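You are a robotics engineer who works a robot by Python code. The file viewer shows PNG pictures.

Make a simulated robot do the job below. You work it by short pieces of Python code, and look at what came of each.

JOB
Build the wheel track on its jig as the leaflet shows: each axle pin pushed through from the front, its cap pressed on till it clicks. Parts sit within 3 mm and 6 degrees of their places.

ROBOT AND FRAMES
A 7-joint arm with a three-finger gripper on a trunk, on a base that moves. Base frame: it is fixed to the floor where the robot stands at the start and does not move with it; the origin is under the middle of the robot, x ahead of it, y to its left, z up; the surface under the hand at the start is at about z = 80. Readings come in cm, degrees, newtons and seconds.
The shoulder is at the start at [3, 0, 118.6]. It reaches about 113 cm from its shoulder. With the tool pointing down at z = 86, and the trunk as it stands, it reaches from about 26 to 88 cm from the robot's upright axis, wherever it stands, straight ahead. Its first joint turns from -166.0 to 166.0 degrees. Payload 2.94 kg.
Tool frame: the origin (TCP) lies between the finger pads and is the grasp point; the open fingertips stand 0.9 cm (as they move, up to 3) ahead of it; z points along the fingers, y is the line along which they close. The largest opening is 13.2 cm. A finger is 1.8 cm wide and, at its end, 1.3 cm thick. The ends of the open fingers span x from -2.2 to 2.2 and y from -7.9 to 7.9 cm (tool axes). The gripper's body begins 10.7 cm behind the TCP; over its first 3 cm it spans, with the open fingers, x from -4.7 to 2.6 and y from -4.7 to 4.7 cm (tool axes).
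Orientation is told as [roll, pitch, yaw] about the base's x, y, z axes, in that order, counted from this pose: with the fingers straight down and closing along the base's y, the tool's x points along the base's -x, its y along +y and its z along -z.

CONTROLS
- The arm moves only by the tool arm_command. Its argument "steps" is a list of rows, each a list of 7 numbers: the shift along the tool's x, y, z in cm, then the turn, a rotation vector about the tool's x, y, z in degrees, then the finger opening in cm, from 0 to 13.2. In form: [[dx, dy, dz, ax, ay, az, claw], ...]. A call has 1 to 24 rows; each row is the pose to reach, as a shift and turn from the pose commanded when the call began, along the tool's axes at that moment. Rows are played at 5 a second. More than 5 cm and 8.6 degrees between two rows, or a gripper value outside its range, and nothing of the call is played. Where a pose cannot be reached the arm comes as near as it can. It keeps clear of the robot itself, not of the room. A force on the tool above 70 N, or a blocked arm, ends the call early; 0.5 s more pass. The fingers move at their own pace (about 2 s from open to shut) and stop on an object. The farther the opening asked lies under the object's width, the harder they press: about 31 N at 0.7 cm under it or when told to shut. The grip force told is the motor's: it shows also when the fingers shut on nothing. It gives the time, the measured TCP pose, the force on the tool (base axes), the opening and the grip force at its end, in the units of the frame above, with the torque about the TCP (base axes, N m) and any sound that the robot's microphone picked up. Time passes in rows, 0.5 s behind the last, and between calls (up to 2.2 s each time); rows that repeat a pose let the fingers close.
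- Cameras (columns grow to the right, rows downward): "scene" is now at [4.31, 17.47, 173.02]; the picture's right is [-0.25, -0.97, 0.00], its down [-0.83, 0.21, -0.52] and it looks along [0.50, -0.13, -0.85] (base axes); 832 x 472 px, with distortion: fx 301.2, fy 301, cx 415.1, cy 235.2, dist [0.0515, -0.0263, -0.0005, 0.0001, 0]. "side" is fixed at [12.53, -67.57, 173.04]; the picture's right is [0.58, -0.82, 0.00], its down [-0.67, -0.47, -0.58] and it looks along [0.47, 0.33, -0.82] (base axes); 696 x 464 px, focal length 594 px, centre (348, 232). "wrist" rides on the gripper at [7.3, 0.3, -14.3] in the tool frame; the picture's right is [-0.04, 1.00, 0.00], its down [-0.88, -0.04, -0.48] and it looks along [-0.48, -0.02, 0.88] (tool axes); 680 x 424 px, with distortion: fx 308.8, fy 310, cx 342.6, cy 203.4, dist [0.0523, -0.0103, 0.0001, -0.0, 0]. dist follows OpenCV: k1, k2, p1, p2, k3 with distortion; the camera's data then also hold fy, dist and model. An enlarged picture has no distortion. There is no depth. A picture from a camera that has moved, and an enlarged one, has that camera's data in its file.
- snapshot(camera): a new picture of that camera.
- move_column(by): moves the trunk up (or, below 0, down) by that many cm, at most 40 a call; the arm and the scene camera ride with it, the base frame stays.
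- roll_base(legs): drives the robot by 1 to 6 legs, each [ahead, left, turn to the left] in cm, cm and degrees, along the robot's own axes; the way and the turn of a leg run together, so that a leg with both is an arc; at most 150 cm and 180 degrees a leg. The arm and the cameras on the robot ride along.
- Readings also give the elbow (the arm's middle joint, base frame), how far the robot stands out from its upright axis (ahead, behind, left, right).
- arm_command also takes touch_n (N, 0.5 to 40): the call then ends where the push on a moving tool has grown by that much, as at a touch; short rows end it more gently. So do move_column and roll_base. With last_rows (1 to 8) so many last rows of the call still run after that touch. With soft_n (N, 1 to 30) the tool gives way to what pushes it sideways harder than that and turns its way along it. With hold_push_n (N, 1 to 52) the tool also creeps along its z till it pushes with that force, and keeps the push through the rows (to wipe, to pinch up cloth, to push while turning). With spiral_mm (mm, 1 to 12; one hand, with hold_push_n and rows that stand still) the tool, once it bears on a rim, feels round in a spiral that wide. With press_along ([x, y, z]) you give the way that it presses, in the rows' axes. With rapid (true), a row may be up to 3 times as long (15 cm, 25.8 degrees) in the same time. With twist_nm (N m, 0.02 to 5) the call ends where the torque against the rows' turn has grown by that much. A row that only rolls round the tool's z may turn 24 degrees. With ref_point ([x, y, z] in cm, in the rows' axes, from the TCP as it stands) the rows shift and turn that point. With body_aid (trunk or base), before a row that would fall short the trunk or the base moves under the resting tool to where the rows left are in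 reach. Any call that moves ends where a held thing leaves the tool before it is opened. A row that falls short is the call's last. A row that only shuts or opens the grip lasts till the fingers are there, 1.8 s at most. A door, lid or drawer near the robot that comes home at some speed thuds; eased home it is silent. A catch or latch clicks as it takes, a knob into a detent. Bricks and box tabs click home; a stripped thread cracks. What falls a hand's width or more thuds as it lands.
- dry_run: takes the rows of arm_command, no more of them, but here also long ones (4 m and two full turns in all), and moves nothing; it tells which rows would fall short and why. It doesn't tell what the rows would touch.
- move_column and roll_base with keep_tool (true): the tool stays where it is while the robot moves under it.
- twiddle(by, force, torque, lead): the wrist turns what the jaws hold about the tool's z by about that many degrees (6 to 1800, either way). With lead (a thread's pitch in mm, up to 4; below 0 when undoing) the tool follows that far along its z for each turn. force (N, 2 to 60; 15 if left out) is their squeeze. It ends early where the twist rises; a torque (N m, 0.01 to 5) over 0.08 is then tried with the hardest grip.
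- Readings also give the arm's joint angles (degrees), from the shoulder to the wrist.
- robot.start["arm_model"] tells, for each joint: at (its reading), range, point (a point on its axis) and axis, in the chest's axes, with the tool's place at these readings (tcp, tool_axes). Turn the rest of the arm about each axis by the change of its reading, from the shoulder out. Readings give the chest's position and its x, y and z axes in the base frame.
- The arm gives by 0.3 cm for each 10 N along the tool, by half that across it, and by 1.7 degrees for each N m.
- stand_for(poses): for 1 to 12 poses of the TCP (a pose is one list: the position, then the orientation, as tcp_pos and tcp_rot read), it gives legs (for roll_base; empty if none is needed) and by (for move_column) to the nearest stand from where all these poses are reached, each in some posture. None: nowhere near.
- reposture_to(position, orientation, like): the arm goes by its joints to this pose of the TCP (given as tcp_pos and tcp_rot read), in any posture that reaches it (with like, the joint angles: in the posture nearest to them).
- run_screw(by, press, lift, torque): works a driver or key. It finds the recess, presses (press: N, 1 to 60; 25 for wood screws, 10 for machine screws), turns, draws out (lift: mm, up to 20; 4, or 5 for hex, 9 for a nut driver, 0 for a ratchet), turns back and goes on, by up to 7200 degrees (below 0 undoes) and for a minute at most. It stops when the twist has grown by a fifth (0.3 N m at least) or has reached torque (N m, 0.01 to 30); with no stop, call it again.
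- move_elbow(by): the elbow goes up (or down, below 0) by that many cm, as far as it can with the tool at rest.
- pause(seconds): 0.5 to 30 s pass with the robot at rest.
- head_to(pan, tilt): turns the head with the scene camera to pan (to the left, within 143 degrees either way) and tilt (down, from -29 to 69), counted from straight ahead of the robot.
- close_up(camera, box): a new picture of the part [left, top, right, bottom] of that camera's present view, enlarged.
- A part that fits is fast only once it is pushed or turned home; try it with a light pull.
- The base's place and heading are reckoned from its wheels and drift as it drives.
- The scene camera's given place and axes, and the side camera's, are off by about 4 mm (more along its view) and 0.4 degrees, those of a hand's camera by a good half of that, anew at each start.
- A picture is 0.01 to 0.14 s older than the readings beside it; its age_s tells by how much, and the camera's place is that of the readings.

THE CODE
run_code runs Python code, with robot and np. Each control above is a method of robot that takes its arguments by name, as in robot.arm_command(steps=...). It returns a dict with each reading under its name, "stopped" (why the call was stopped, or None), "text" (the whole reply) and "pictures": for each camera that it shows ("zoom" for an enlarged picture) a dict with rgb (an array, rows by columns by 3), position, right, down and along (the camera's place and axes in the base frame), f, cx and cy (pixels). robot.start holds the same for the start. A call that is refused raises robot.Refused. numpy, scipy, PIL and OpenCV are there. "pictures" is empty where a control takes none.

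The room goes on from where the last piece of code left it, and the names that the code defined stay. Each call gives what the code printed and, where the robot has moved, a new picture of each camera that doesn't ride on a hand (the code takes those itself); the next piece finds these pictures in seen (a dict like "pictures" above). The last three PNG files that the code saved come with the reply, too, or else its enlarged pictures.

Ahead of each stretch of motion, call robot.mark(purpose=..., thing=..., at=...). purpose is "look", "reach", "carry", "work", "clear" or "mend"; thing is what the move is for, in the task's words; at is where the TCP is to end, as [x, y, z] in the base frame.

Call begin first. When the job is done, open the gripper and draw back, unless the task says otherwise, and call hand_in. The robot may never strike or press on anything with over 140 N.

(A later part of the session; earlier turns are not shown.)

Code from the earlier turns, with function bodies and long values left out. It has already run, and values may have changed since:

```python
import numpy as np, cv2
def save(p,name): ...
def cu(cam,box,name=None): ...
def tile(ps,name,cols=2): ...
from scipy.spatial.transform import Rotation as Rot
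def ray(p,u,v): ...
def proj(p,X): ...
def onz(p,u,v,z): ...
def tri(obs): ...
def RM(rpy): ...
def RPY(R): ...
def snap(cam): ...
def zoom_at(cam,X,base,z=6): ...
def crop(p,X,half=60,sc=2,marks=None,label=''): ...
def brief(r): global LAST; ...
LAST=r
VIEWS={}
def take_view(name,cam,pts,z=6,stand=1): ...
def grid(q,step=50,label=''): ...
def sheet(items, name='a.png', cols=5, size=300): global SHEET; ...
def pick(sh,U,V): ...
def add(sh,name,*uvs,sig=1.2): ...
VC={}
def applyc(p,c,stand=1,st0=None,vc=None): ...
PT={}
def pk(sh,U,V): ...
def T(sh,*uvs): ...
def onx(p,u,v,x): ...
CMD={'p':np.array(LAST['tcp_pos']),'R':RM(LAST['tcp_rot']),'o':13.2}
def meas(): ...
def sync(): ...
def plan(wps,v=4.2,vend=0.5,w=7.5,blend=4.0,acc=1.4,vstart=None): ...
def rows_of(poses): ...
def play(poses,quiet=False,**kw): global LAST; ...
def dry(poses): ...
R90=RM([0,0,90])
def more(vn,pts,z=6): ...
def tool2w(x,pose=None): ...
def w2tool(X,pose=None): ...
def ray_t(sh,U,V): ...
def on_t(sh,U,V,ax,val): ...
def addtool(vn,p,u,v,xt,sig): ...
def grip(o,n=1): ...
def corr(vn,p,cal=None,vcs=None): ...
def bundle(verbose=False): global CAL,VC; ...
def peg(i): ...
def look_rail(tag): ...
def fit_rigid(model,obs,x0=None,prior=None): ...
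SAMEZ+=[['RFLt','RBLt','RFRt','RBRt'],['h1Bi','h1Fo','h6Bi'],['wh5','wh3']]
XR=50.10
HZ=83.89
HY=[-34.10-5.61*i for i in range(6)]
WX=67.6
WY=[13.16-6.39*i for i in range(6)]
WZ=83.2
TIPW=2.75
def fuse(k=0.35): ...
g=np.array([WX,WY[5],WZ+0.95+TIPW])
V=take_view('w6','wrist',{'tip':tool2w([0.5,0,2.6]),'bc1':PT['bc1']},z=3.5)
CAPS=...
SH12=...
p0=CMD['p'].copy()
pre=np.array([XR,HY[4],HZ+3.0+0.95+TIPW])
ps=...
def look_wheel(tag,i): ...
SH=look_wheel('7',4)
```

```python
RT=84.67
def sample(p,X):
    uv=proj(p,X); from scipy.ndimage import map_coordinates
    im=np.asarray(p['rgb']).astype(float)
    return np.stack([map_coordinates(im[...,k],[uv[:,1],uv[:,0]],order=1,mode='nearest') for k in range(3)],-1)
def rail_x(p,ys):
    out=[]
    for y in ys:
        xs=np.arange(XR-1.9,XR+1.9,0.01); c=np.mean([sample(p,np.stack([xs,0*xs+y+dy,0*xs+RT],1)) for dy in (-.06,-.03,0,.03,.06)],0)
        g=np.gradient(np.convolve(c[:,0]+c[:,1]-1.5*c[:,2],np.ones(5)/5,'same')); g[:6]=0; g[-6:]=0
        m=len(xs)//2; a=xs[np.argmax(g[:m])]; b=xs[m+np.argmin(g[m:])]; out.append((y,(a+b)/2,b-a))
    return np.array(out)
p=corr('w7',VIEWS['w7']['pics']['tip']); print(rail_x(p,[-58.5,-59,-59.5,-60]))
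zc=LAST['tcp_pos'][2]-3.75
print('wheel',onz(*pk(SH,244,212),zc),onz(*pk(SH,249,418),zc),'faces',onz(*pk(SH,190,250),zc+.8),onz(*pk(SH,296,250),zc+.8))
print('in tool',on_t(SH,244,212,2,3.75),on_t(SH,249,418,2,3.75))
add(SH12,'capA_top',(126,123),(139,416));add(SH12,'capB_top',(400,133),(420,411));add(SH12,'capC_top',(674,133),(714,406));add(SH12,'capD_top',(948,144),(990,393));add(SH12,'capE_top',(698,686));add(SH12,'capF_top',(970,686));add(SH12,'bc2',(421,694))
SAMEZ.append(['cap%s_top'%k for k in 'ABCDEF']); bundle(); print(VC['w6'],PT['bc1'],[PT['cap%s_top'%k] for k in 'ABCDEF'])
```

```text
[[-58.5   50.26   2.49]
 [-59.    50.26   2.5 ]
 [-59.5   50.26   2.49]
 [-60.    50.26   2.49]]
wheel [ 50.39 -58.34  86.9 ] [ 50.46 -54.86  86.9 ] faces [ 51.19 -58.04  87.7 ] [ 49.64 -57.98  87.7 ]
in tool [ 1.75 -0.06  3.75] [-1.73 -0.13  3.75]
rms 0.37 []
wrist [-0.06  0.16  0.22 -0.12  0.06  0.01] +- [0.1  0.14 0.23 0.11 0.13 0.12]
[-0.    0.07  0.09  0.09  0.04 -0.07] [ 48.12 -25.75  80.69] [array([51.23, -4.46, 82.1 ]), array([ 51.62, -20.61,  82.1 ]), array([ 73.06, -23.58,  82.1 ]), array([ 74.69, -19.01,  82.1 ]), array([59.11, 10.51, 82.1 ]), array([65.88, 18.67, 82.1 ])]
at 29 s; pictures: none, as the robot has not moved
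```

```python
def lower_wheel(dx,dy=0,depth=3.1):
    p0=CMD['p'].copy(); Rc=CMD['R'].copy()
    ps=[(p0+[dx,dy,-z],Rc,0.6) for z in (0.2,0.55,1.0,1.5,2.0,2.45,depth-0.35,depth-0.15,depth)]
    r=play(ps,touch_n=4)
    if r['stopped']:
        z=r['tcp_pos'][2]; CMD['p']=np.array([p0[0]+dx,p0[1]+dy,z]); CMD['R']=Rc
    return r
r=lower_wheel(-0.16)
SH=look_wheel('8',4)
```

```text
t 31.6 pos [50.15, -56.58, 87.7] rot [-0.3, -0.1, 89.9] F [0.5, -0.3, -0.2] T [0.03, 0.01, -0.03] op 1.59 gf 28.0 | stopped in row 9: the force on the tool changed by as much as was asked; the commanded pose now lies on the row's line, as far along as the tool got ["joints allow a turn about the tool's z of: [290.0, -40.0]", "stopped in row 9: the force on the tool changed by as much as was asked; the commanded pose now lies on the row's line, as far along as the tool got"]
   n 9 err [ 0.21 -0.04  0.21] [ 0.1 -0.3 -0.1] J [36.1, 26.1, 32.4, 87.8, 0.4, 33.4, -126.3]
at 32 s; pictures: scene, side, a.png
```

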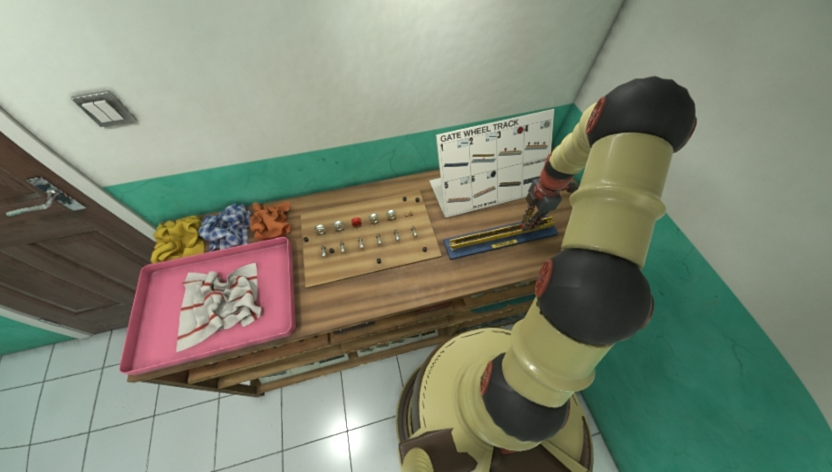

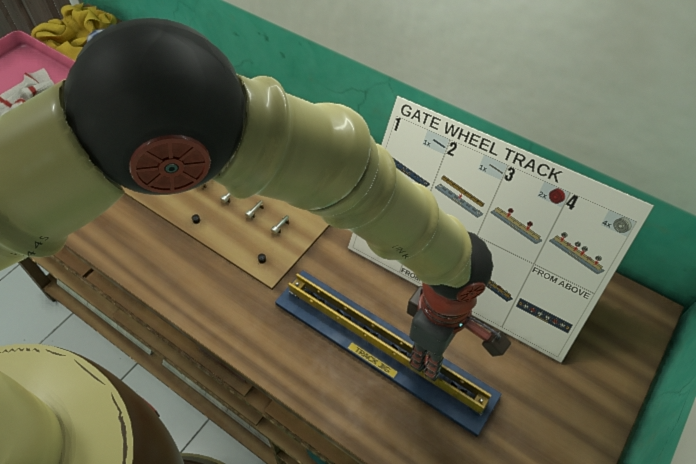

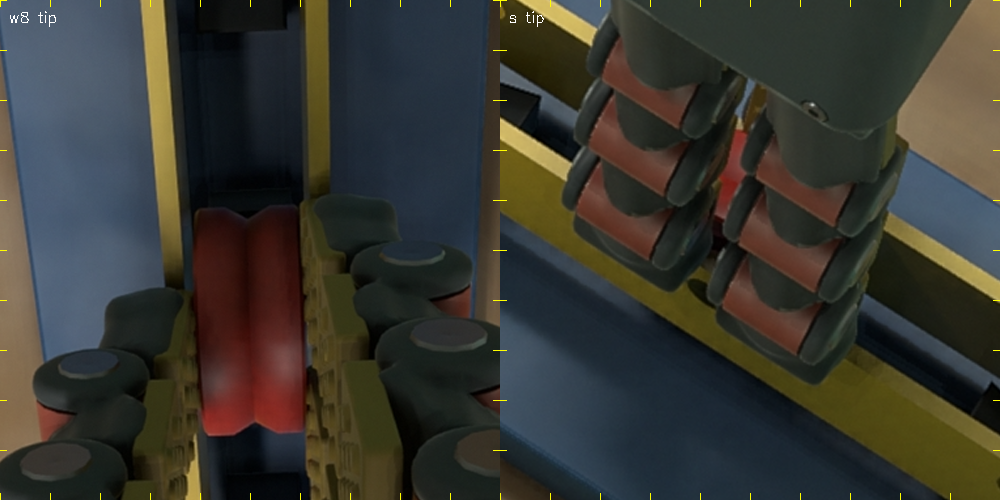

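```python
SHW=SH
WYT=np.mean([on_t(SH,248,217,2,3.75)[1],on_t(SH,253,423,2,3.75)[1]]); print('wheel y in tool',WYT)
def wheel_off(tag,i):
    V=VIEWS['w'+tag]; p=corr('w'+tag,V['pics']['tip']); o=rail_x(p,HY[i]-np.array([2.4,2.8,3.2,3.6]))
    w=tool2w([0,WYT,3.75],(V['pos'],V['R'])); print('rail',o[:,1],o[:,2],'wheel',w)
    return np.median(o[:,1])-w[0]
print(wheel_off('8',4))
def fetch_wheel(j,i,name,prev,tag):
    p0=CMD['p'].copy()
    robot.mark(purpose='clear',thing=prev,at=list(p0+[0,0,4]))
    play([(p0,CMD['R'].copy(),3.2)],quiet=True)
    g=np.array([WX,WY[j],WZ+0.95+TIPW+0.05])
    robot.mark(purpose='reach',thing=name,at=list(g))
    wps=[(p0+[0,0,5],R90,3.2)]
    if p0[1]<-45: wps.append((np.array([56,-33,93.5]),R90,3.2))
    ps=plan(wps+[(g+[0,0,5.5],R90,3.2),(g,R90,3.2)],v=4.6,vend=0.5,acc=1.3)
    r=play(ps)
    if r['stopped']: return
    take_view('wg'+tag,'wrist',{'tip':tool2w([0.5,0,2.6])},z=3.5)
    p=corr('wg'+tag,VIEWS['wg'+tag]['pics']['tip'])
    return sheet([('wg'+tag,'tip',tool2w([0.5,0,2.6]),6)],'b.png',cols=1,size=300)
def carry_wheel(i,name,tag):
    r=grip(0.6,1)
    assert 1.4<r['opening']<1.8
    p0=CMD['p'].copy(); pre=np.array([XR+OFFX,HY[i],HZ+3.0+0.95+TIPW+0.05])
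    robot.mark(purpose='carry',thing=name,at=list(pre-[0,0,3]))
    wps=[(p0+[0,0,5],R90,0.6)]
    if HY[i]<-45: wps.append((np.array([56,-33,93.5]),R90,0.6))
    ps=plan(wps+[(pre+[0,0.5,2.5],R90,0.6),(pre,R90,0.6)],v=4.6,vend=0.6,acc=1.3,vstart=0.8)
    r=play(ps)
    sh=look_wheel(tag,i); dx=wheel_off(tag,i); print('dx',dx); return dx
OFFX=0
CMD['p'][0]=50.11; CMD['p'][2]=87.62
fetch_wheel(2,1,'red wheel','red wheel','9')
```

```text
wheel y in tool -0.03697498195797003
rail [50.21 50.21 50.21 50.21] [2.49 2.5  2.5  2.5 ] wheel [ 50.21 -56.57  83.95]
0.003379324343327994
t 37.3 pos [67.48, 0.36, 87.3] rot [-0.2, 0.0, 89.9] F [-0.4, 0.6, -0.3] T [0.02, 0.0, 0.03] op 3.16 gf 0.0 | None ["joints allow a turn about the tool's z of: [240.0, -100.0]"]
   n 20 err [-0.12 -0.02  0.35] [-0.  -0.2 -0.1] J [-19.5, 39.0, 26.3, 71.2, 0.1, 43.0, -70.4]
at 37 s; pictures: scene, side, b.png
```

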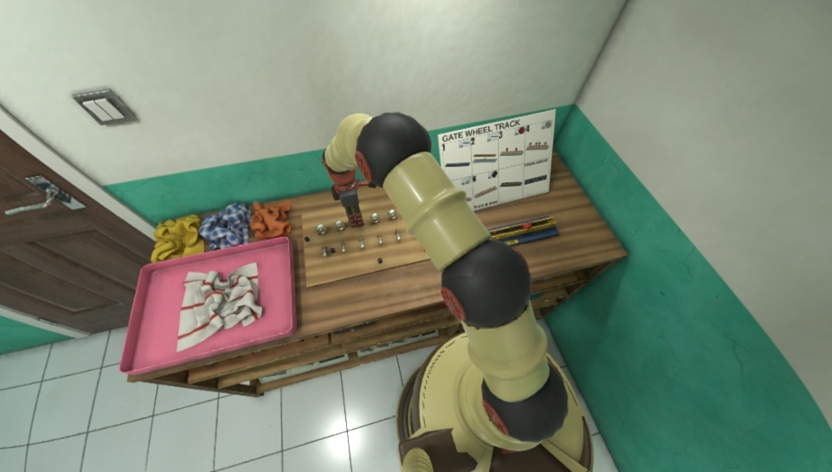

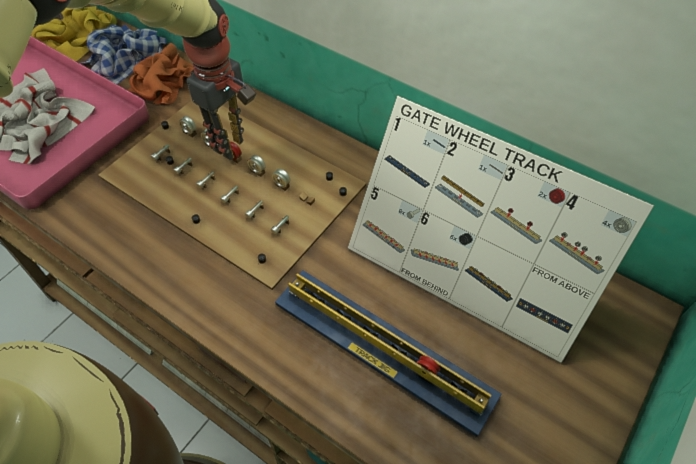

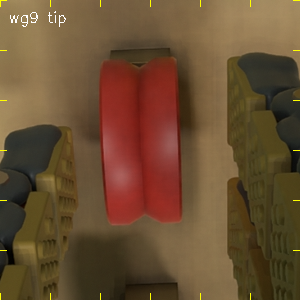

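```python
def carry_wheel(i,name,tag,adj=(0,0,0)):
    r=play([(CMD['p']+adj,CMD['R'].copy(),CMD['o'])]*(1 if np.any(adj) else 0)+[(CMD['p']+adj,CMD['R'].copy(),0.6)])
    assert 1.4<r['opening']<1.8
    p0=CMD['p'].copy(); pre=np.array([XR+OFFX,HY[i],HZ+3.0+0.95+TIPW+0.0])
    robot.mark(purpose='carry',thing=name,at=list(pre-[0,0,3]))
    wps=[(p0+[0,0,5],R90,0.6)]
    if HY[i]<-45: wps.append((np.array([56,-33,93.5]),R90,0.6))
    ps=plan(wps+[(pre+[0,0.5,2.5],R90,0.6),(pre,R90,0.6)],v=4.6,vend=0.6,acc=1.3,vstart=0.8)
    r=play(ps)
    sh=look_wheel(tag,i); dx=wheel_off(tag,i); print('dx',dx); return dx
dx=carry_wheel(1,'red wheel','10',np.array([0.17,0,-0.25]))
```

```text
t 38.6 pos [67.64, 0.4, 87.06] rot [-0.2, 0.0, 89.9] F [-1.0, 0.3, 0.0] T [-0.01, 0.02, 0.01] op 1.62 gf 31.0 | None ["joints allow a turn about the tool's z of: [240.0, -100.0]"]
   n 2 err [-0.13  0.02  0.36] [-0.  -0.2 -0.1] J [-19.4, 39.5, 26.1, 70.8, 0.0, 43.2, -70.4]
t 42.7 pos [50.03, -39.78, 90.74] rot [-0.2, 0.0, 89.9] F [0.5, 0.0, -0.5] T [-0.01, -0.01, 0.03] op 1.62 gf 30.9 | None ["joints allow a turn about the tool's z of: [280.0, -60.0]"]
   n 16 err [-0.07 -0.07  0.15] [-0.  -0.2 -0.1] J [20.3, 13.8, 36.6, 99.4, 0.2, 29.9, -110.3]
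rail [50.12 50.12 50.13 50.12] [2.51 2.51 2.5  2.51] wheel [ 50.08 -39.78  86.99]
dx 0.04493537675168113
at 43 s; pictures: scene, side, a.png
```

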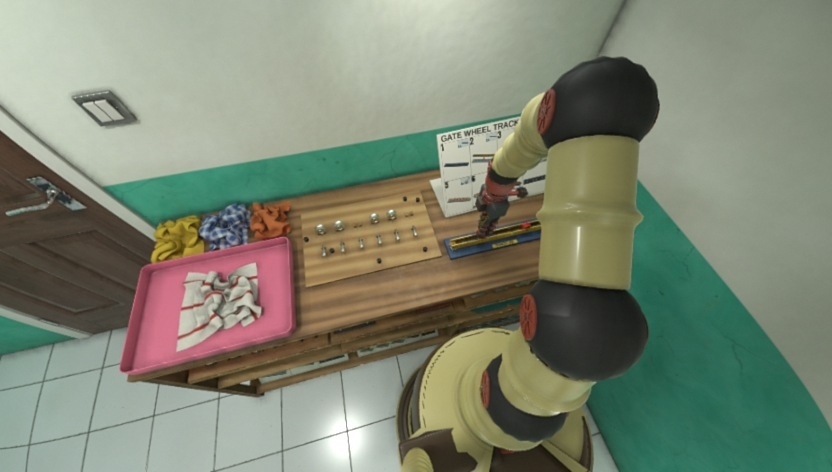

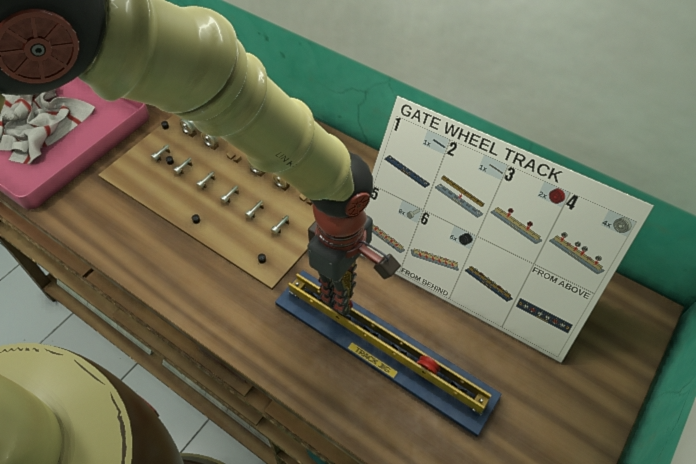

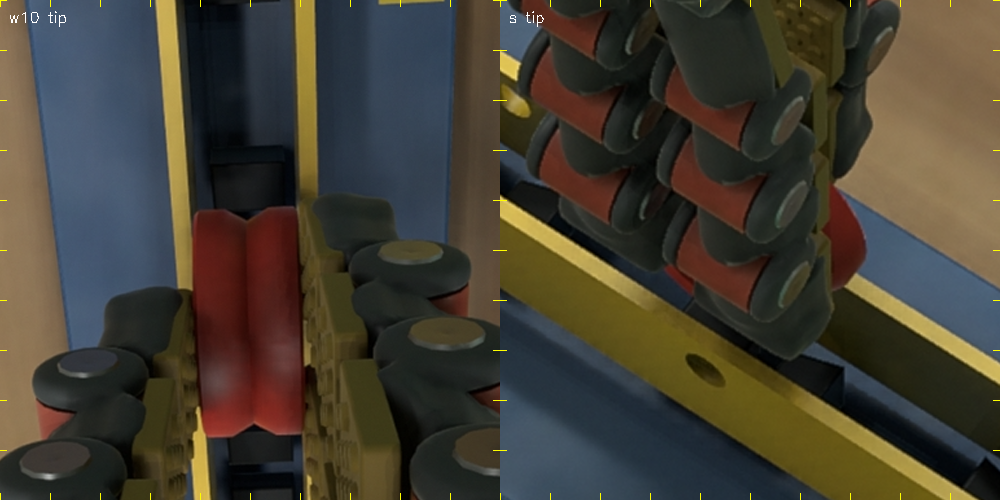

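```python
def lower_wheel(dx,dy=0.03,depth=3.2):
    p0=CMD['p'].copy(); Rc=CMD['R'].copy(); ez=LAST['tcp_pos'][2]-p0[2]
    ps=[(p0+[dx,dy,-z],Rc,0.6) for z in (0.25,0.65,1.15,1.65,2.15,2.55,depth-0.35,depth-0.15,depth)]
    r=play(ps,touch_n=4)
    if r['stopped']:
        z=r['tcp_pos'][2]; CMD['p']=np.array([p0[0]+dx,p0[1]+dy,z-ez]); CMD['R']=Rc
    assert 87.4<r['tcp_pos'][2]<87.95, 'not seated'
    return r
def fetch_wheel(j,name,prev,tag):
    p0=CMD['p'].copy()
    robot.mark(purpose='clear',thing=prev,at=list(p0+[0,0,4]))
    play([(p0,CMD['R'].copy(),3.2)],quiet=True)
    g=np.array([WX+0.12,WY[j],WZ+0.95+TIPW-0.15-0.003*(WY[j])])
    robot.mark(purpose='reach',thing=name,at=list(g))
    wps=[(p0+[0,0,5],R90,3.2)]
    if p0[1]<-45: wps.append((np.array([56,-33,93.5]),R90,3.2))
    ps=plan(wps+[(g+[0,0,5.5],R90,3.2),(g,R90,3.2)],v=4.6,vend=0.5,acc=1.3)
    r=play(ps); assert not r['stopped']
    take_view('wg'+tag,'wrist',{'tip':tool2w([0.5,0,2.6])},z=3.5)
    sheet([('wg'+tag,'tip',tool2w([0.5,0,2.6]),6)],'b.png',cols=1,size=300)
    e=np.array([WX,WY[j],87.05])-r['tcp_pos']; print('e',e)
    return e if np.abs(e).max()>0.17 else np.zeros(3)
lower_wheel(dx)
e=fetch_wheel(4,'steel wheel','red wheel','11')
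dx=carry_wheel(5,'steel wheel','11',e)
```

```text
t 44.8 pos [50.01, -39.68, 87.77] rot [-0.2, -0.1, 89.9] F [-0.6, -0.2, 3.9] T [0.05, -0.04, 0.03] op 1.62 gf 30.7 | None ["joints allow a turn about the tool's z of: [280.0, -60.0]"]
   n 9 err [-0.13  0.    0.38] [ 0.1 -0.2 -0.1] J [20.4, 16.6, 38.1, 98.1, 0.5, 26.9, -110.6]
t 49.5 pos [67.67, -12.5, 87.04] rot [0.0, 0.0, 89.9] F [-0.3, 0.4, 0.5] T [0.01, 0.0, -0.04] op 3.16 gf 0.0 | None ["joints allow a turn about the tool's z of: [250.0, -90.0]"]
   n 14 err [-0.05 -0.1   0.25] [ 0.   0.  -0.1] J [-8.7, 34.8, 29.3, 75.4, 0.2, 40.1, -81.2]
e [-0.07  0.1   0.01]
t 50.7 pos [67.65, -12.5, 87.06] rot [0.0, 0.1, 89.9] F [0.0, -0.2, -0.1] T [0.01, -0.03, 0.02] op 1.62 gf 31.2 | None ['mean force: [0.09, 0.0, 0.17]', "joints allow a turn about the tool's z of: [250.0, -90.0]"]
   n 1 err [-0.07 -0.1   0.27] [-0.1  0.  -0.1] J [-8.8, 34.8, 29.3, 75.4, 0.1, 40.2, -81.2]
t 55.4 pos [50.01, -62.3, 90.68] rot [0.0, 0.0, 89.9] F [0.1, 0.1, -0.3] T [0.0, 0.0, -0.03] op 1.62 gf 30.6 | None ["joints allow a turn about the tool's z of: [300.0, -40.0]"]
   n 18 err [-0.09 -0.15  0.09] [ 0.   0.  -0.1] J [40.4, 26.9, 31.1, 82.1, 0.2, 39.7, -130.4]
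rail [50.26 50.27 50.27 50.27] [2.49 2.5  2.5  2.5 ] wheel [ 50.05 -62.3   86.93]
dx 0.22302507435772867
at 55 s; pictures: scene, side, b.png, a.png
```

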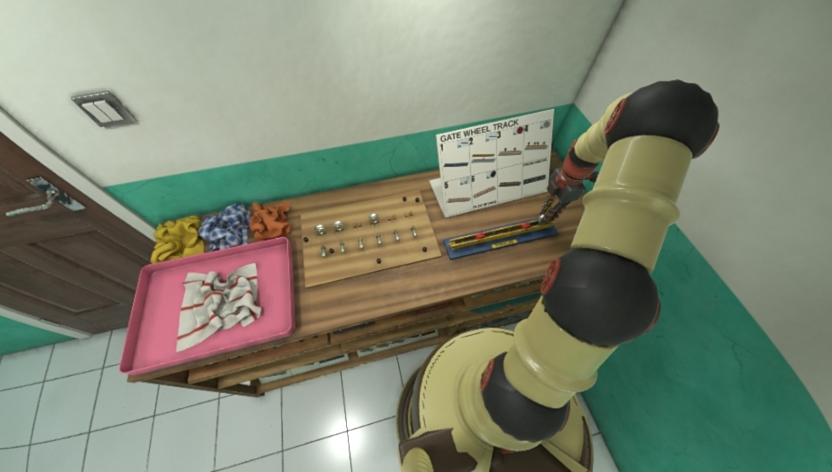

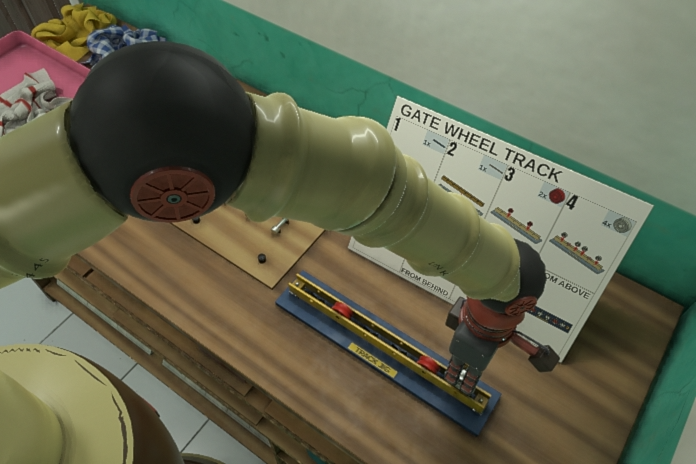

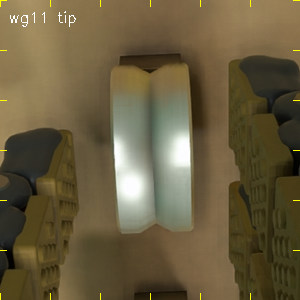

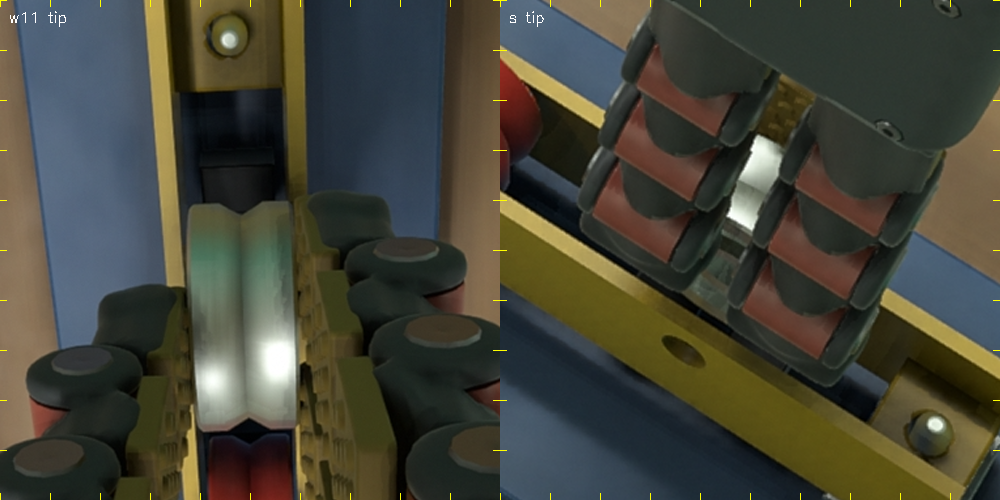

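```python
for vn,V in VIEWS.items():
    if V['cam']=='wrist':
        b=V['base']; A=np.stack([b['right'],b['down'],b['along']],1)
        print(vn,V['R'].T@(b['position']-V['pos']),np.degrees(Rot.from_matrix(V['R'].T@A).as_rotvec()),[ (np.array(p['position'])-b['position']).round(2).tolist() for p in list(V['pics'].values())[:1]], b['age_s'])
```

```text
w0 [  7.29   0.17 -14.33] [-22.09 -22.77  90.61] [[0.0, 0.0, 0.0]] 0.125
w1 [  7.32   0.24 -14.19] [-22.05 -22.77  90.54] [[0.0, 0.0, 0.0]] 0.119
w2 [  7.29   0.16 -14.3 ] [-21.94 -22.88  90.4 ] [[0.0, 0.0, 0.0]] 0.11
w3 [  7.25   0.25 -14.36] [-22.   -22.8   90.34] [[0.0, 0.0, 0.0]] 0.133
h1 [  7.2    0.33 -14.13] [-21.85 -22.92  90.38] [[0.0, 0.0, 0.0]] 0.122
w4 [  7.27   0.33 -14.55] [-22.01 -22.82  90.3 ] [[0.0, 0.0, 0.0]] 0.134
w5 [  7.39   0.26 -14.29] [-21.84 -23.    90.26] [[0.0, 0.0, 0.0]] 0.125
w6 [  7.27   0.14 -14.15] [-22.03 -22.78  90.42] [[0.0, 0.0, 0.0]] 0.132
w7 [  7.35   0.18 -14.18] [-21.95 -22.79  90.43] [[0.0, 0.0, 0.0]] 0.121
w8 [  7.32   0.26 -14.25] [-22.01 -22.77  90.44] [[0.0, 0.0, 0.0]] 0.124
wg9 [  7.33   0.27 -14.07] [-22.06 -22.76  90.43] [[0.0, 0.0, 0.0]] 0.131
w10 [  7.31   0.26 -14.2 ] [-21.98 -22.78  90.48] [[0.0, 0.0, 0.0]] 0.11
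wg11 [  7.34   0.35 -14.22] [-21.96 -22.98  90.3 ] [[0.0, 0.0, 0.0]] 0.105
w11 [  7.4    0.2  -14.21] [-22.01 -22.93  90.36] [[0.0, 0.0, 0.0]] 0.112
at 55 s; pictures: none, as the robot has not moved
```

```python
ws=[V for V in VIEWS.values() if V['cam']=='wrist']
def Aof(b):
    A=np.stack([b['right'],b['down'],b['along']],1); U,_,Vt=np.linalg.svd(A); return U@Vt
MO=np.mean([V['R'].T@(V['base']['position']-V['pos']) for V in ws],0); MR=Rot.from_matrix([V['R'].T@Aof(V['base']) for V in ws]).mean().as_matrix()
def campose(b):
    R=Aof(b)@MR.T; return np.array(b['position'])-R@MO,R
for vn,V in VIEWS.items():
    if V['cam']=='wrist':
        V['rpos'],V['rR']=V['pos'],V['R']; V['pos'],V['R']=campose(V['base']); print(vn,V['pos'],RPY(V['R']),V['rpos'])
_tv=take_view
def take_view(name,cam,pts,z=6,stand=1):
    V=_tv(name,cam,pts,z,stand)
    if cam=='wrist': V['rpos'],V['rR']=V['pos'],V['R']; V['pos'],V['R']=campose(V['base'])
    return V
WYT=np.mean([on_t(SHW,248,217,2,3.75)[1],on_t(SHW,253,423,2,3.75)[1]]); print(WYT)
for tg,i in (('7',4),('8',4),('10',1),('11',5)): print(tg,wheel_off(tg,i))
```

```text
w0 [ 49.77   0.42 108.17] [-0.04  0.09 -0.07] [ 49.75   0.47 108.09]
w1 [ 49.87 -21.92 108.06] [-0.19  0.11  0.09] [ 49.89 -21.93 108.12]
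w2 [63.93 -2.95 91.32] [-0.15 -0.2  89.79] [63.83 -2.97 91.27]
w3 [64.33 -2.65 84.86] [ 0.11 -0.09 90.38] [64.35 -2.7  84.74]
h1 [64.39 -2.65 84.86] [ 0.17 -0.07 90.09] [64.44 -2.75 84.98]
w4 [ 50.22 -45.23  88.88] [ 0.3  -0.21 90.11] [ 50.32 -45.27  88.57]
w5 [ 50.07 -45.29  86.15] [ 0.28  0.39 89.99] [ 50.05 -45.21  86.11]
w6 [ 67.65 -18.83  86.92] [-0.24  0.01 89.9 ] [ 67.57 -18.87  87.02]
w7 [ 50.37 -56.64  90.58] [-0.29 -0.05 89.89] [ 50.31 -56.59  90.65]
w8 [ 50.12 -56.59  87.71] [-0.23 -0.07 89.89] [ 50.15 -56.58  87.7 ]
wg9 [67.43  0.34 87.12] [-0.1  0.  89.9] [67.48  0.36 87.3 ]
w10 [ 50.01 -39.79  90.69] [-0.15  0.04 89.84] [ 50.03 -39.78  90.74]
wg11 [ 67.59 -12.51  87.03] [-0.13 -0.08 89.97] [ 67.67 -12.5   87.04]
w11 [ 50.06 -62.37  90.65] [-0.05 -0.07 89.93] [ 50.01 -62.3   90.68]
-0.07581798981127677
rail [50.27 50.27 50.27 50.27] [2.5  2.49 2.49 2.49] wheel [ 50.46 -56.64  86.83]
7 -0.1894238213679813
rail [50.21 50.21 50.21 50.21] [2.49 2.5  2.5  2.5 ] wheel [ 50.21 -56.59  83.96]
8 0.0035140707686664996
rail [50.12 50.12 50.13 50.12] [2.51 2.51 2.5  2.51] wheel [ 50.1  -39.79  86.94]
10 0.02937381129164862
rail [50.26 50.27 50.27 50.27] [2.49 2.5  2.5  2.5 ] wheel [ 50.14 -62.37  86.9 ]
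11 0.1268491383521848
at 55 s; pictures: none, as the robot has not moved
```

```python
lower_wheel(0.127,0.12)
OFFX=0.06
e=fetch_wheel(3,'steel wheel','steel wheel','12')
dx=carry_wheel(3,'steel wheel','12',e)
```

```text
t 57.8 pos [50.28, -62.17, 87.85] rot [0.1, 0.0, 89.9] F [-1.4, -1.2, 0.9] T [-0.06, -0.01, -0.01] op 1.62 gf 31.3 | stopped in row 9: the force on the tool changed by as much as was asked; the commanded pose now lies on the row's line, as far along as the tool got ["joints allow a turn about the tool's z of: [300.0, -40.0]", "stopped in row 9: the force on the tool changed by as much as was asked; the commanded pose now lies on the row's line, as far along as the tool got"]
   n 9 err [ 0.05 -0.14  0.46] [ 0.   0.1 -0.1] J [40.1, 29.4, 32.0, 81.0, 0.1, 37.4, -130.0]
t 63.5 pos [67.59, -6.08, 86.99] rot [0.1, 0.1, 89.9] F [-1.1, -0.4, -1.0] T [0.01, -0.01, 0.0] op 3.18 gf 0.1 | None ["joints allow a turn about the tool's z of: [240.0, -90.0]"]
   n 19 err [-0.13 -0.07  0.22] [-0.1  0.1 -0.1] J [-14.1, 36.2, 29.1, 72.7, 0.2, 41.7, -75.8]
e [0.01 0.07 0.06]
t 64.7 pos [67.57, -6.07, 87.0] rot [-0.4, 0.1, 89.9] F [0.6, 0.2, -0.2] T [0.01, 0.01, 0.02] op 1.61 gf 31.0 | None ['mean force: [0.0, -0.18, -0.03]', "joints allow a turn about the tool's z of: [240.0, -90.0]"]
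   n 1 err [-0.15 -0.06  0.23] [-0.1 -0.4 -0.1] J [-14.3, 36.0, 29.3, 73.0, -0.3, 41.1, -75.4]
t 69.2 pos [50.24, -51.0, 90.61] rot [0.0, -0.2, 90.0] F [-0.2, 0.1, -1.2] T [-0.02, -0.01, -0.03] op 1.61 gf 30.6 | None ["joints allow a turn about the tool's z of: [290.0, -50.0]"]
   n 17 err [ 0.08 -0.07  0.02] [ 0.2 -0.   0. ] J [31.3, 18.7, 35.7, 91.2, 0.4, 34.3, -121.5]
rail [50.22 50.22 50.23 50.22] [2.49 2.49 2.5  2.5 ] wheel [ 50.24 -50.93  86.83]
dx -0.013672543261890269
at 69 s; pictures: scene, side, b.png, a.png
```

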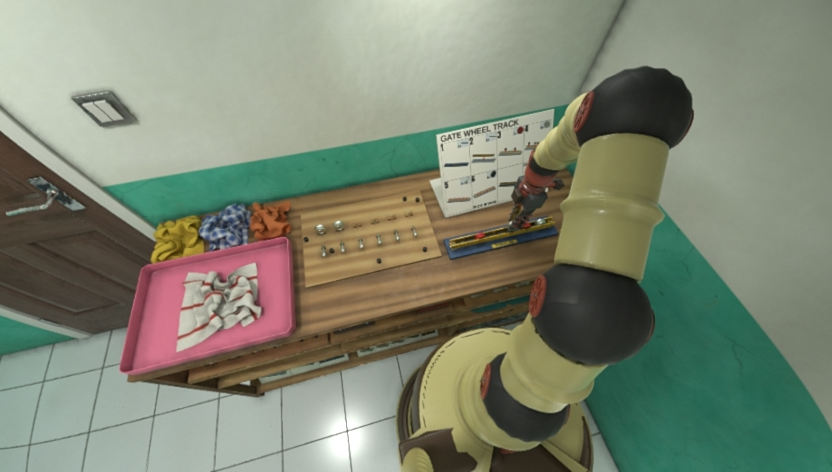

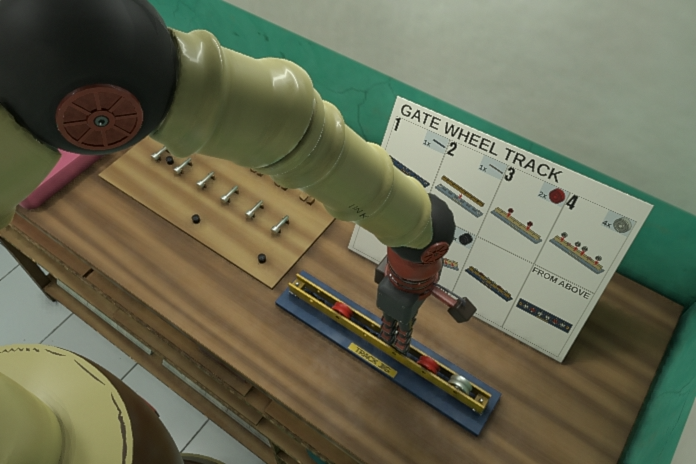

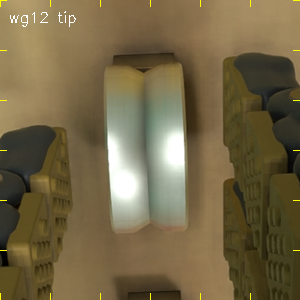

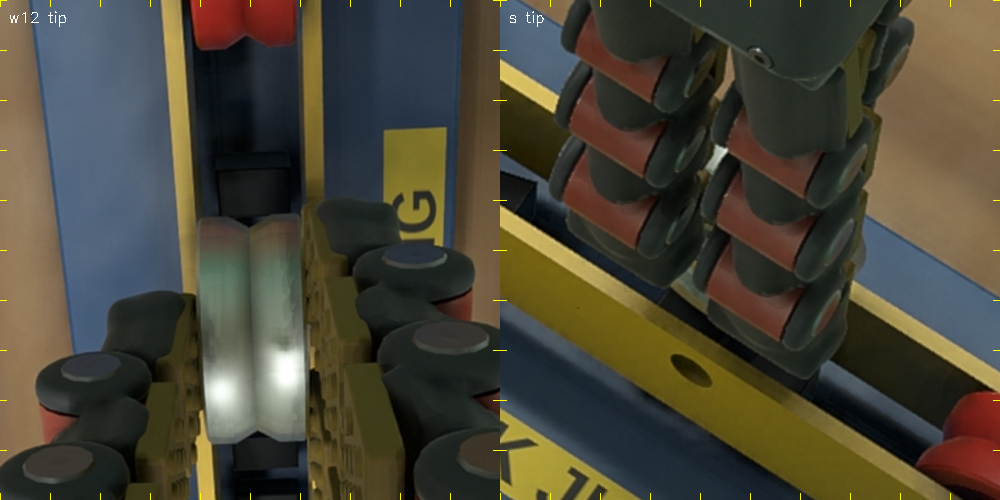

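```python
lower_wheel(dx,0.04,depth=3.1)
OFFX=0.04
e=fetch_wheel(1,'steel wheel','steel wheel','13')
more('wg13',{'capE':PT['capE_top'],'capF':PT['capF_top'],'pn1':[59.4,6.8,82.2],'bc3':PT['bc3'],'bc4':[78,20.1,80.7]},z=5)
dx=carry_wheel(2,'steel wheel','13',e)
```

```text
t 71.7 pos [50.27, -50.88, 87.64] rot [0.0, -0.1, 90.0] F [-1.2, -0.8, -0.6] T [-0.06, 0.07, 0.0] op 1.61 gf 31.4 | stopped in row 9: the force on the tool changed by as much as was asked; the commanded pose now lies on the row's line, as far along as the tool got ["joints allow a turn about the tool's z of: [290.0, -50.0]", "stopped in row 9: the force on the tool changed by as much as was asked; the commanded pose now lies on the row's line, as far along as the tool got"]
   n 9 err [0.12 0.01 0.15] [ 0.1 -0.   0. ] J [31.3, 21.2, 36.9, 90.2, 0.3, 31.6, -121.4]
t 77.5 pos [67.67, 6.78, 86.95] rot [0.1, -0.1, 90.0] F [-0.3, -1.0, -0.9] T [-0.02, -0.02, -0.01] op 3.15 gf 0.1 | None ["joints allow a turn about the tool's z of: [230.0, -100.0]"]
   n 20 err [-0.05  0.01  0.22] [0.1 0.1 0. ] J [-24.3, 42.1, 26.2, 65.1, 0.2, 46.3, -65.8]
e [-0.07 -0.01  0.1 ]
t 78.7 pos [67.58, 6.68, 86.87] rot [-0.3, 0.1, 90.0] F [-0.8, 0.8, -0.1] T [0.01, 0.01, 0.02] op 1.62 gf 30.5 | None ['mean force: [0.08, -0.02, -0.15]', "joints allow a turn about the tool's z of: [230.0, -100.0]"]
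   n 1 err [-0.14 -0.09  0.14] [-0.1 -0.3  0. ] J [-24.3, 41.7, 26.4, 65.4, -0.2, 45.7, -65.4]
t 83.3 pos [49.99, -45.44, 90.4] rot [0.0, -0.2, 90.1] F [0.1, 0.0, -1.9] T [0.0, -0.01, 0.0] op 1.62 gf 30.7 | None ["joints allow a turn about the tool's z of: [280.0, -50.0]"]
   n 18 err [-0.15 -0.12 -0.19] [0.2 0.  0.1] J [26.2, 15.1, 37.7, 94.9, 0.5, 32.0, -116.5]
rail [50.26 50.26 50.26 50.26] [2.5  2.49 2.5  2.5 ] wheel [ 50.18 -45.27  86.81]
dx 0.08024545807587913
at 83 s; pictures: scene, side, b.png, a.png
```

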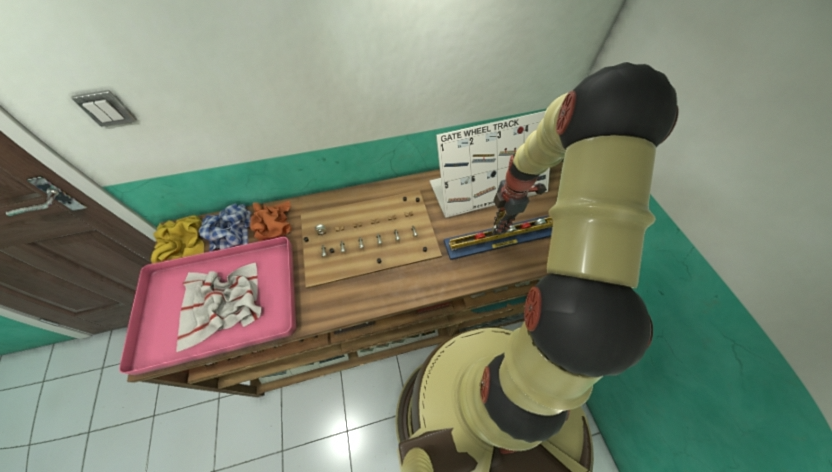

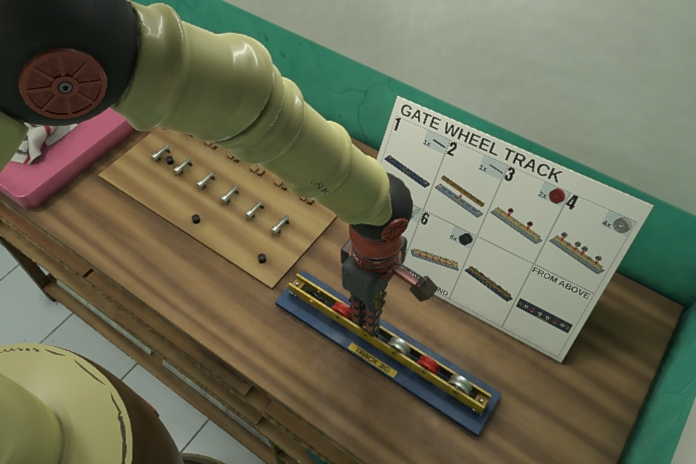

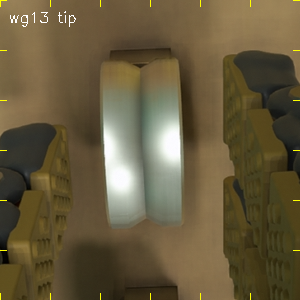

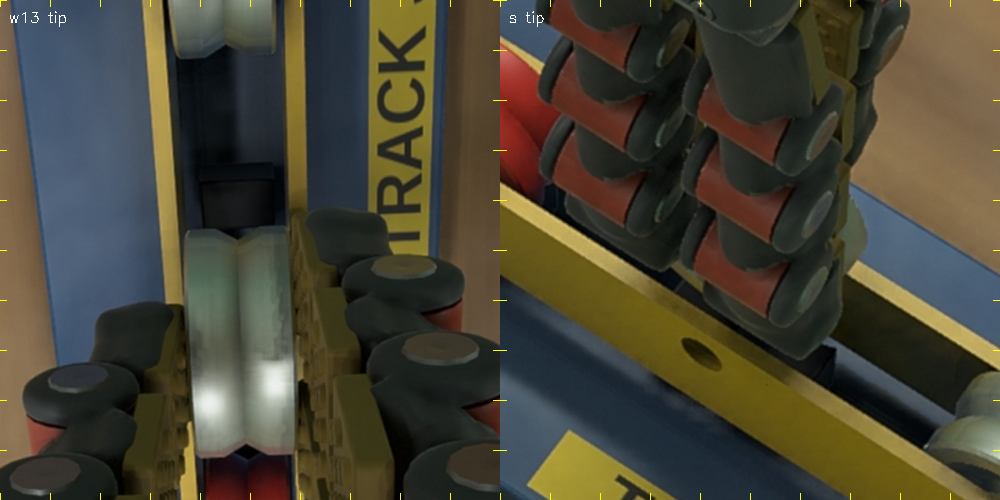

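```python
lower_wheel(dx,0.03,depth=3.1)
OFFX=0.08
CMD['p'][2]=87.58
e=fetch_wheel(0,'steel wheel','steel wheel','14')
more('wg14',{'capE':PT['capE_top'],'capF':PT['capF_top'],'pn0':[59.4,13.2,82.2],'pn1':[59.4,6.8,82.2],'bc3':PT['bc3'],'bc4':[78,20.1,80.7]},z=5)
dx=carry_wheel(0,'steel wheel','14',e)
```

```text
t 85.9 pos [50.22, -45.45, 87.69] rot [0.0, -0.2, 90.1] F [-1.0, -1.2, -1.2] T [-0.09, 0.01, 0.02] op 1.62 gf 30.4 | stopped in row 9: the force on the tool changed by as much as was asked; the commanded pose now lies on the row's line, as far along as the tool got ["joints allow a turn about the tool's z of: [280.0, -50.0]", "stopped in row 9: the force on the tool changed by as much as was asked; the commanded pose now lies on the row's line, as far along as the tool got"]
   n 9 err [-0.   -0.16  0.2 ] [0.2 0.  0.1] J [26.1, 17.9, 39.0, 93.6, 0.5, 29.3, -116.5]
t 92.0 pos [67.57, 12.92, 87.17] rot [0.0, -0.1, 90.1] F [0.0, 0.4, 0.5] T [0.0, -0.04, 0.0] op 3.17 gf 0.1 | None ["joints allow a turn about the tool's z of: [230.0, -110.0]"]
   n 20 err [-0.15 -0.24  0.46] [0.1 0.  0.1] J [-28.8, 46.1, 24.0, 59.9, 0.1, 49.5, -61.2]
e [ 0.03  0.24 -0.12]
t 93.1 pos [67.59, 13.38, 86.99] rot [0.0, 0.0, 90.0] F [-0.4, -0.6, 1.1] T [0.0, -0.01, -0.02] op 1.62 gf 30.6 | None ["joints allow a turn about the tool's z of: [230.0, -110.0]"]
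   n 2 err [-0.16 -0.02  0.4 ] [0. 0. 0.] J [-29.0, 46.5, 23.9, 59.4, 0.1, 49.8, -61.0]
t 97.5 pos [49.99, -34.28, 90.76] rot [0.0, 0.0, 90.0] F [-0.2, 0.4, -0.6] T [-0.01, -0.02, 0.04] op 1.62 gf 31.0 | None ["joints allow a turn about the tool's z of: [270.0, -60.0]"]
   n 17 err [-0.19 -0.18  0.17] [0. 0. 0.] J [14.0, 10.4, 39.8, 100.0, 0.2, 29.6, -104.1]
rail [50.24 50.24 50.24 50.24] [2.5 2.5 2.5 2.5] wheel [ 50.23 -34.15  87.11]
dx 0.008551913871798433
at 98 s; pictures: scene, side, b.png, a.png
```

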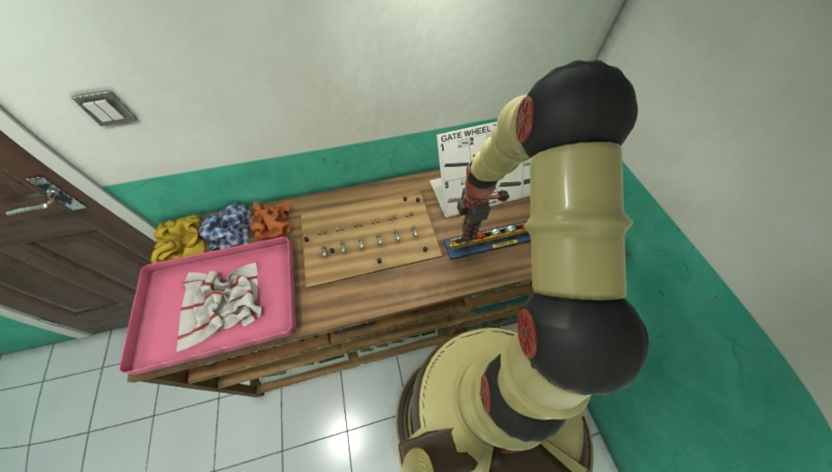

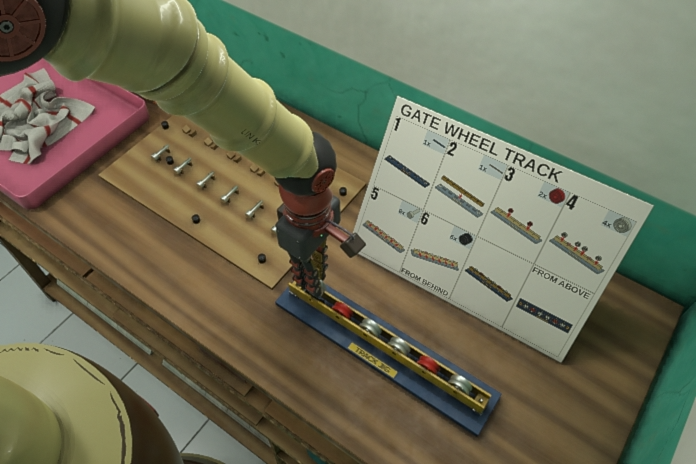

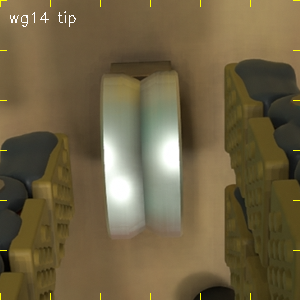

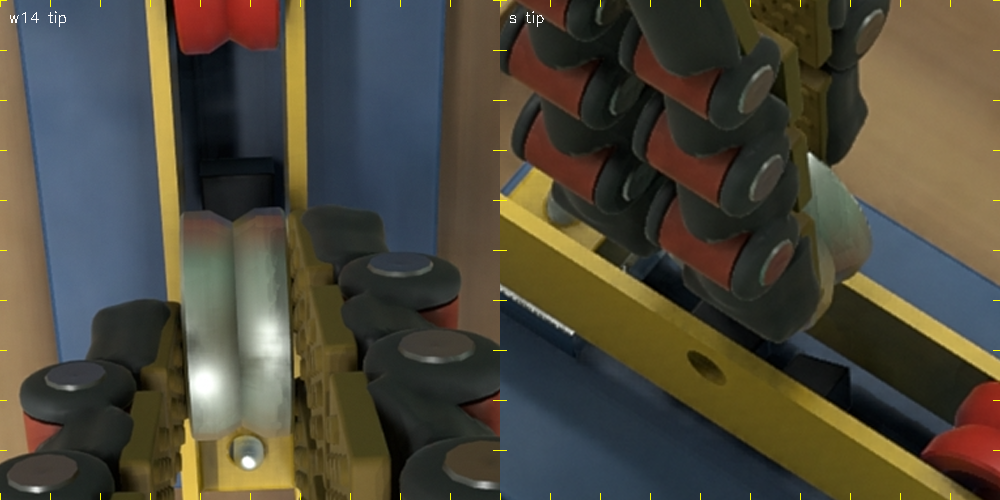

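```python
lower_wheel(dx,0.22,depth=3.2)
print(VIEWS['wg14']['pics'].keys(),VIEWS['wg13']['pics'].keys())
more('s',{'pn%d'%i:[59.4,WY[i],82.2] for i in range(6)})
take_view('c14','scene',{'pnA':[59.4,7,82.2],'pnB':[59.4,-12.4,82.2],'bc1':PT['bc1'],'bc3':PT['bc3']})
SH13=sheet([('wg14','pn0',[59.4,13.2,82.2],6),('wg14','pn1',[59.4,6.8,82.2],6),('wg14','capE',PT['capE_top'],4),('wg13','pn1',[59.4,6.8,82.2],6)]+[('s','pn%d'%i,[59.4,WY[i],82.2],6) for i in range(6)]+[('wg13','capE',PT['capE_top'],4),('wg14','capF',PT['capF_top'],4)],'a.png',cols=4,size=360)
```

```text
t 99.7 pos [50.11, -33.93, 87.62] rot [0.1, 0.0, 90.0] F [-0.1, 0.7, 1.3] T [0.0, 0.04, -0.01] op 1.62 gf 30.5 | None ["joints allow a turn about the tool's z of: [270.0, -60.0]"]
   n 9 err [-0.08 -0.05  0.23] [0.  0.1 0. ] J [13.8, 13.4, 41.4, 98.6, 0.1, 26.3, -103.8]
dict_keys(['tip', 'capE', 'capF', 'pn0', 'pn1', 'bc3', 'bc4']) dict_keys(['tip', 'capE', 'capF', 'pn1', 'bc3', 'bc4'])
at 100 s; pictures: scene, side, a.png
```

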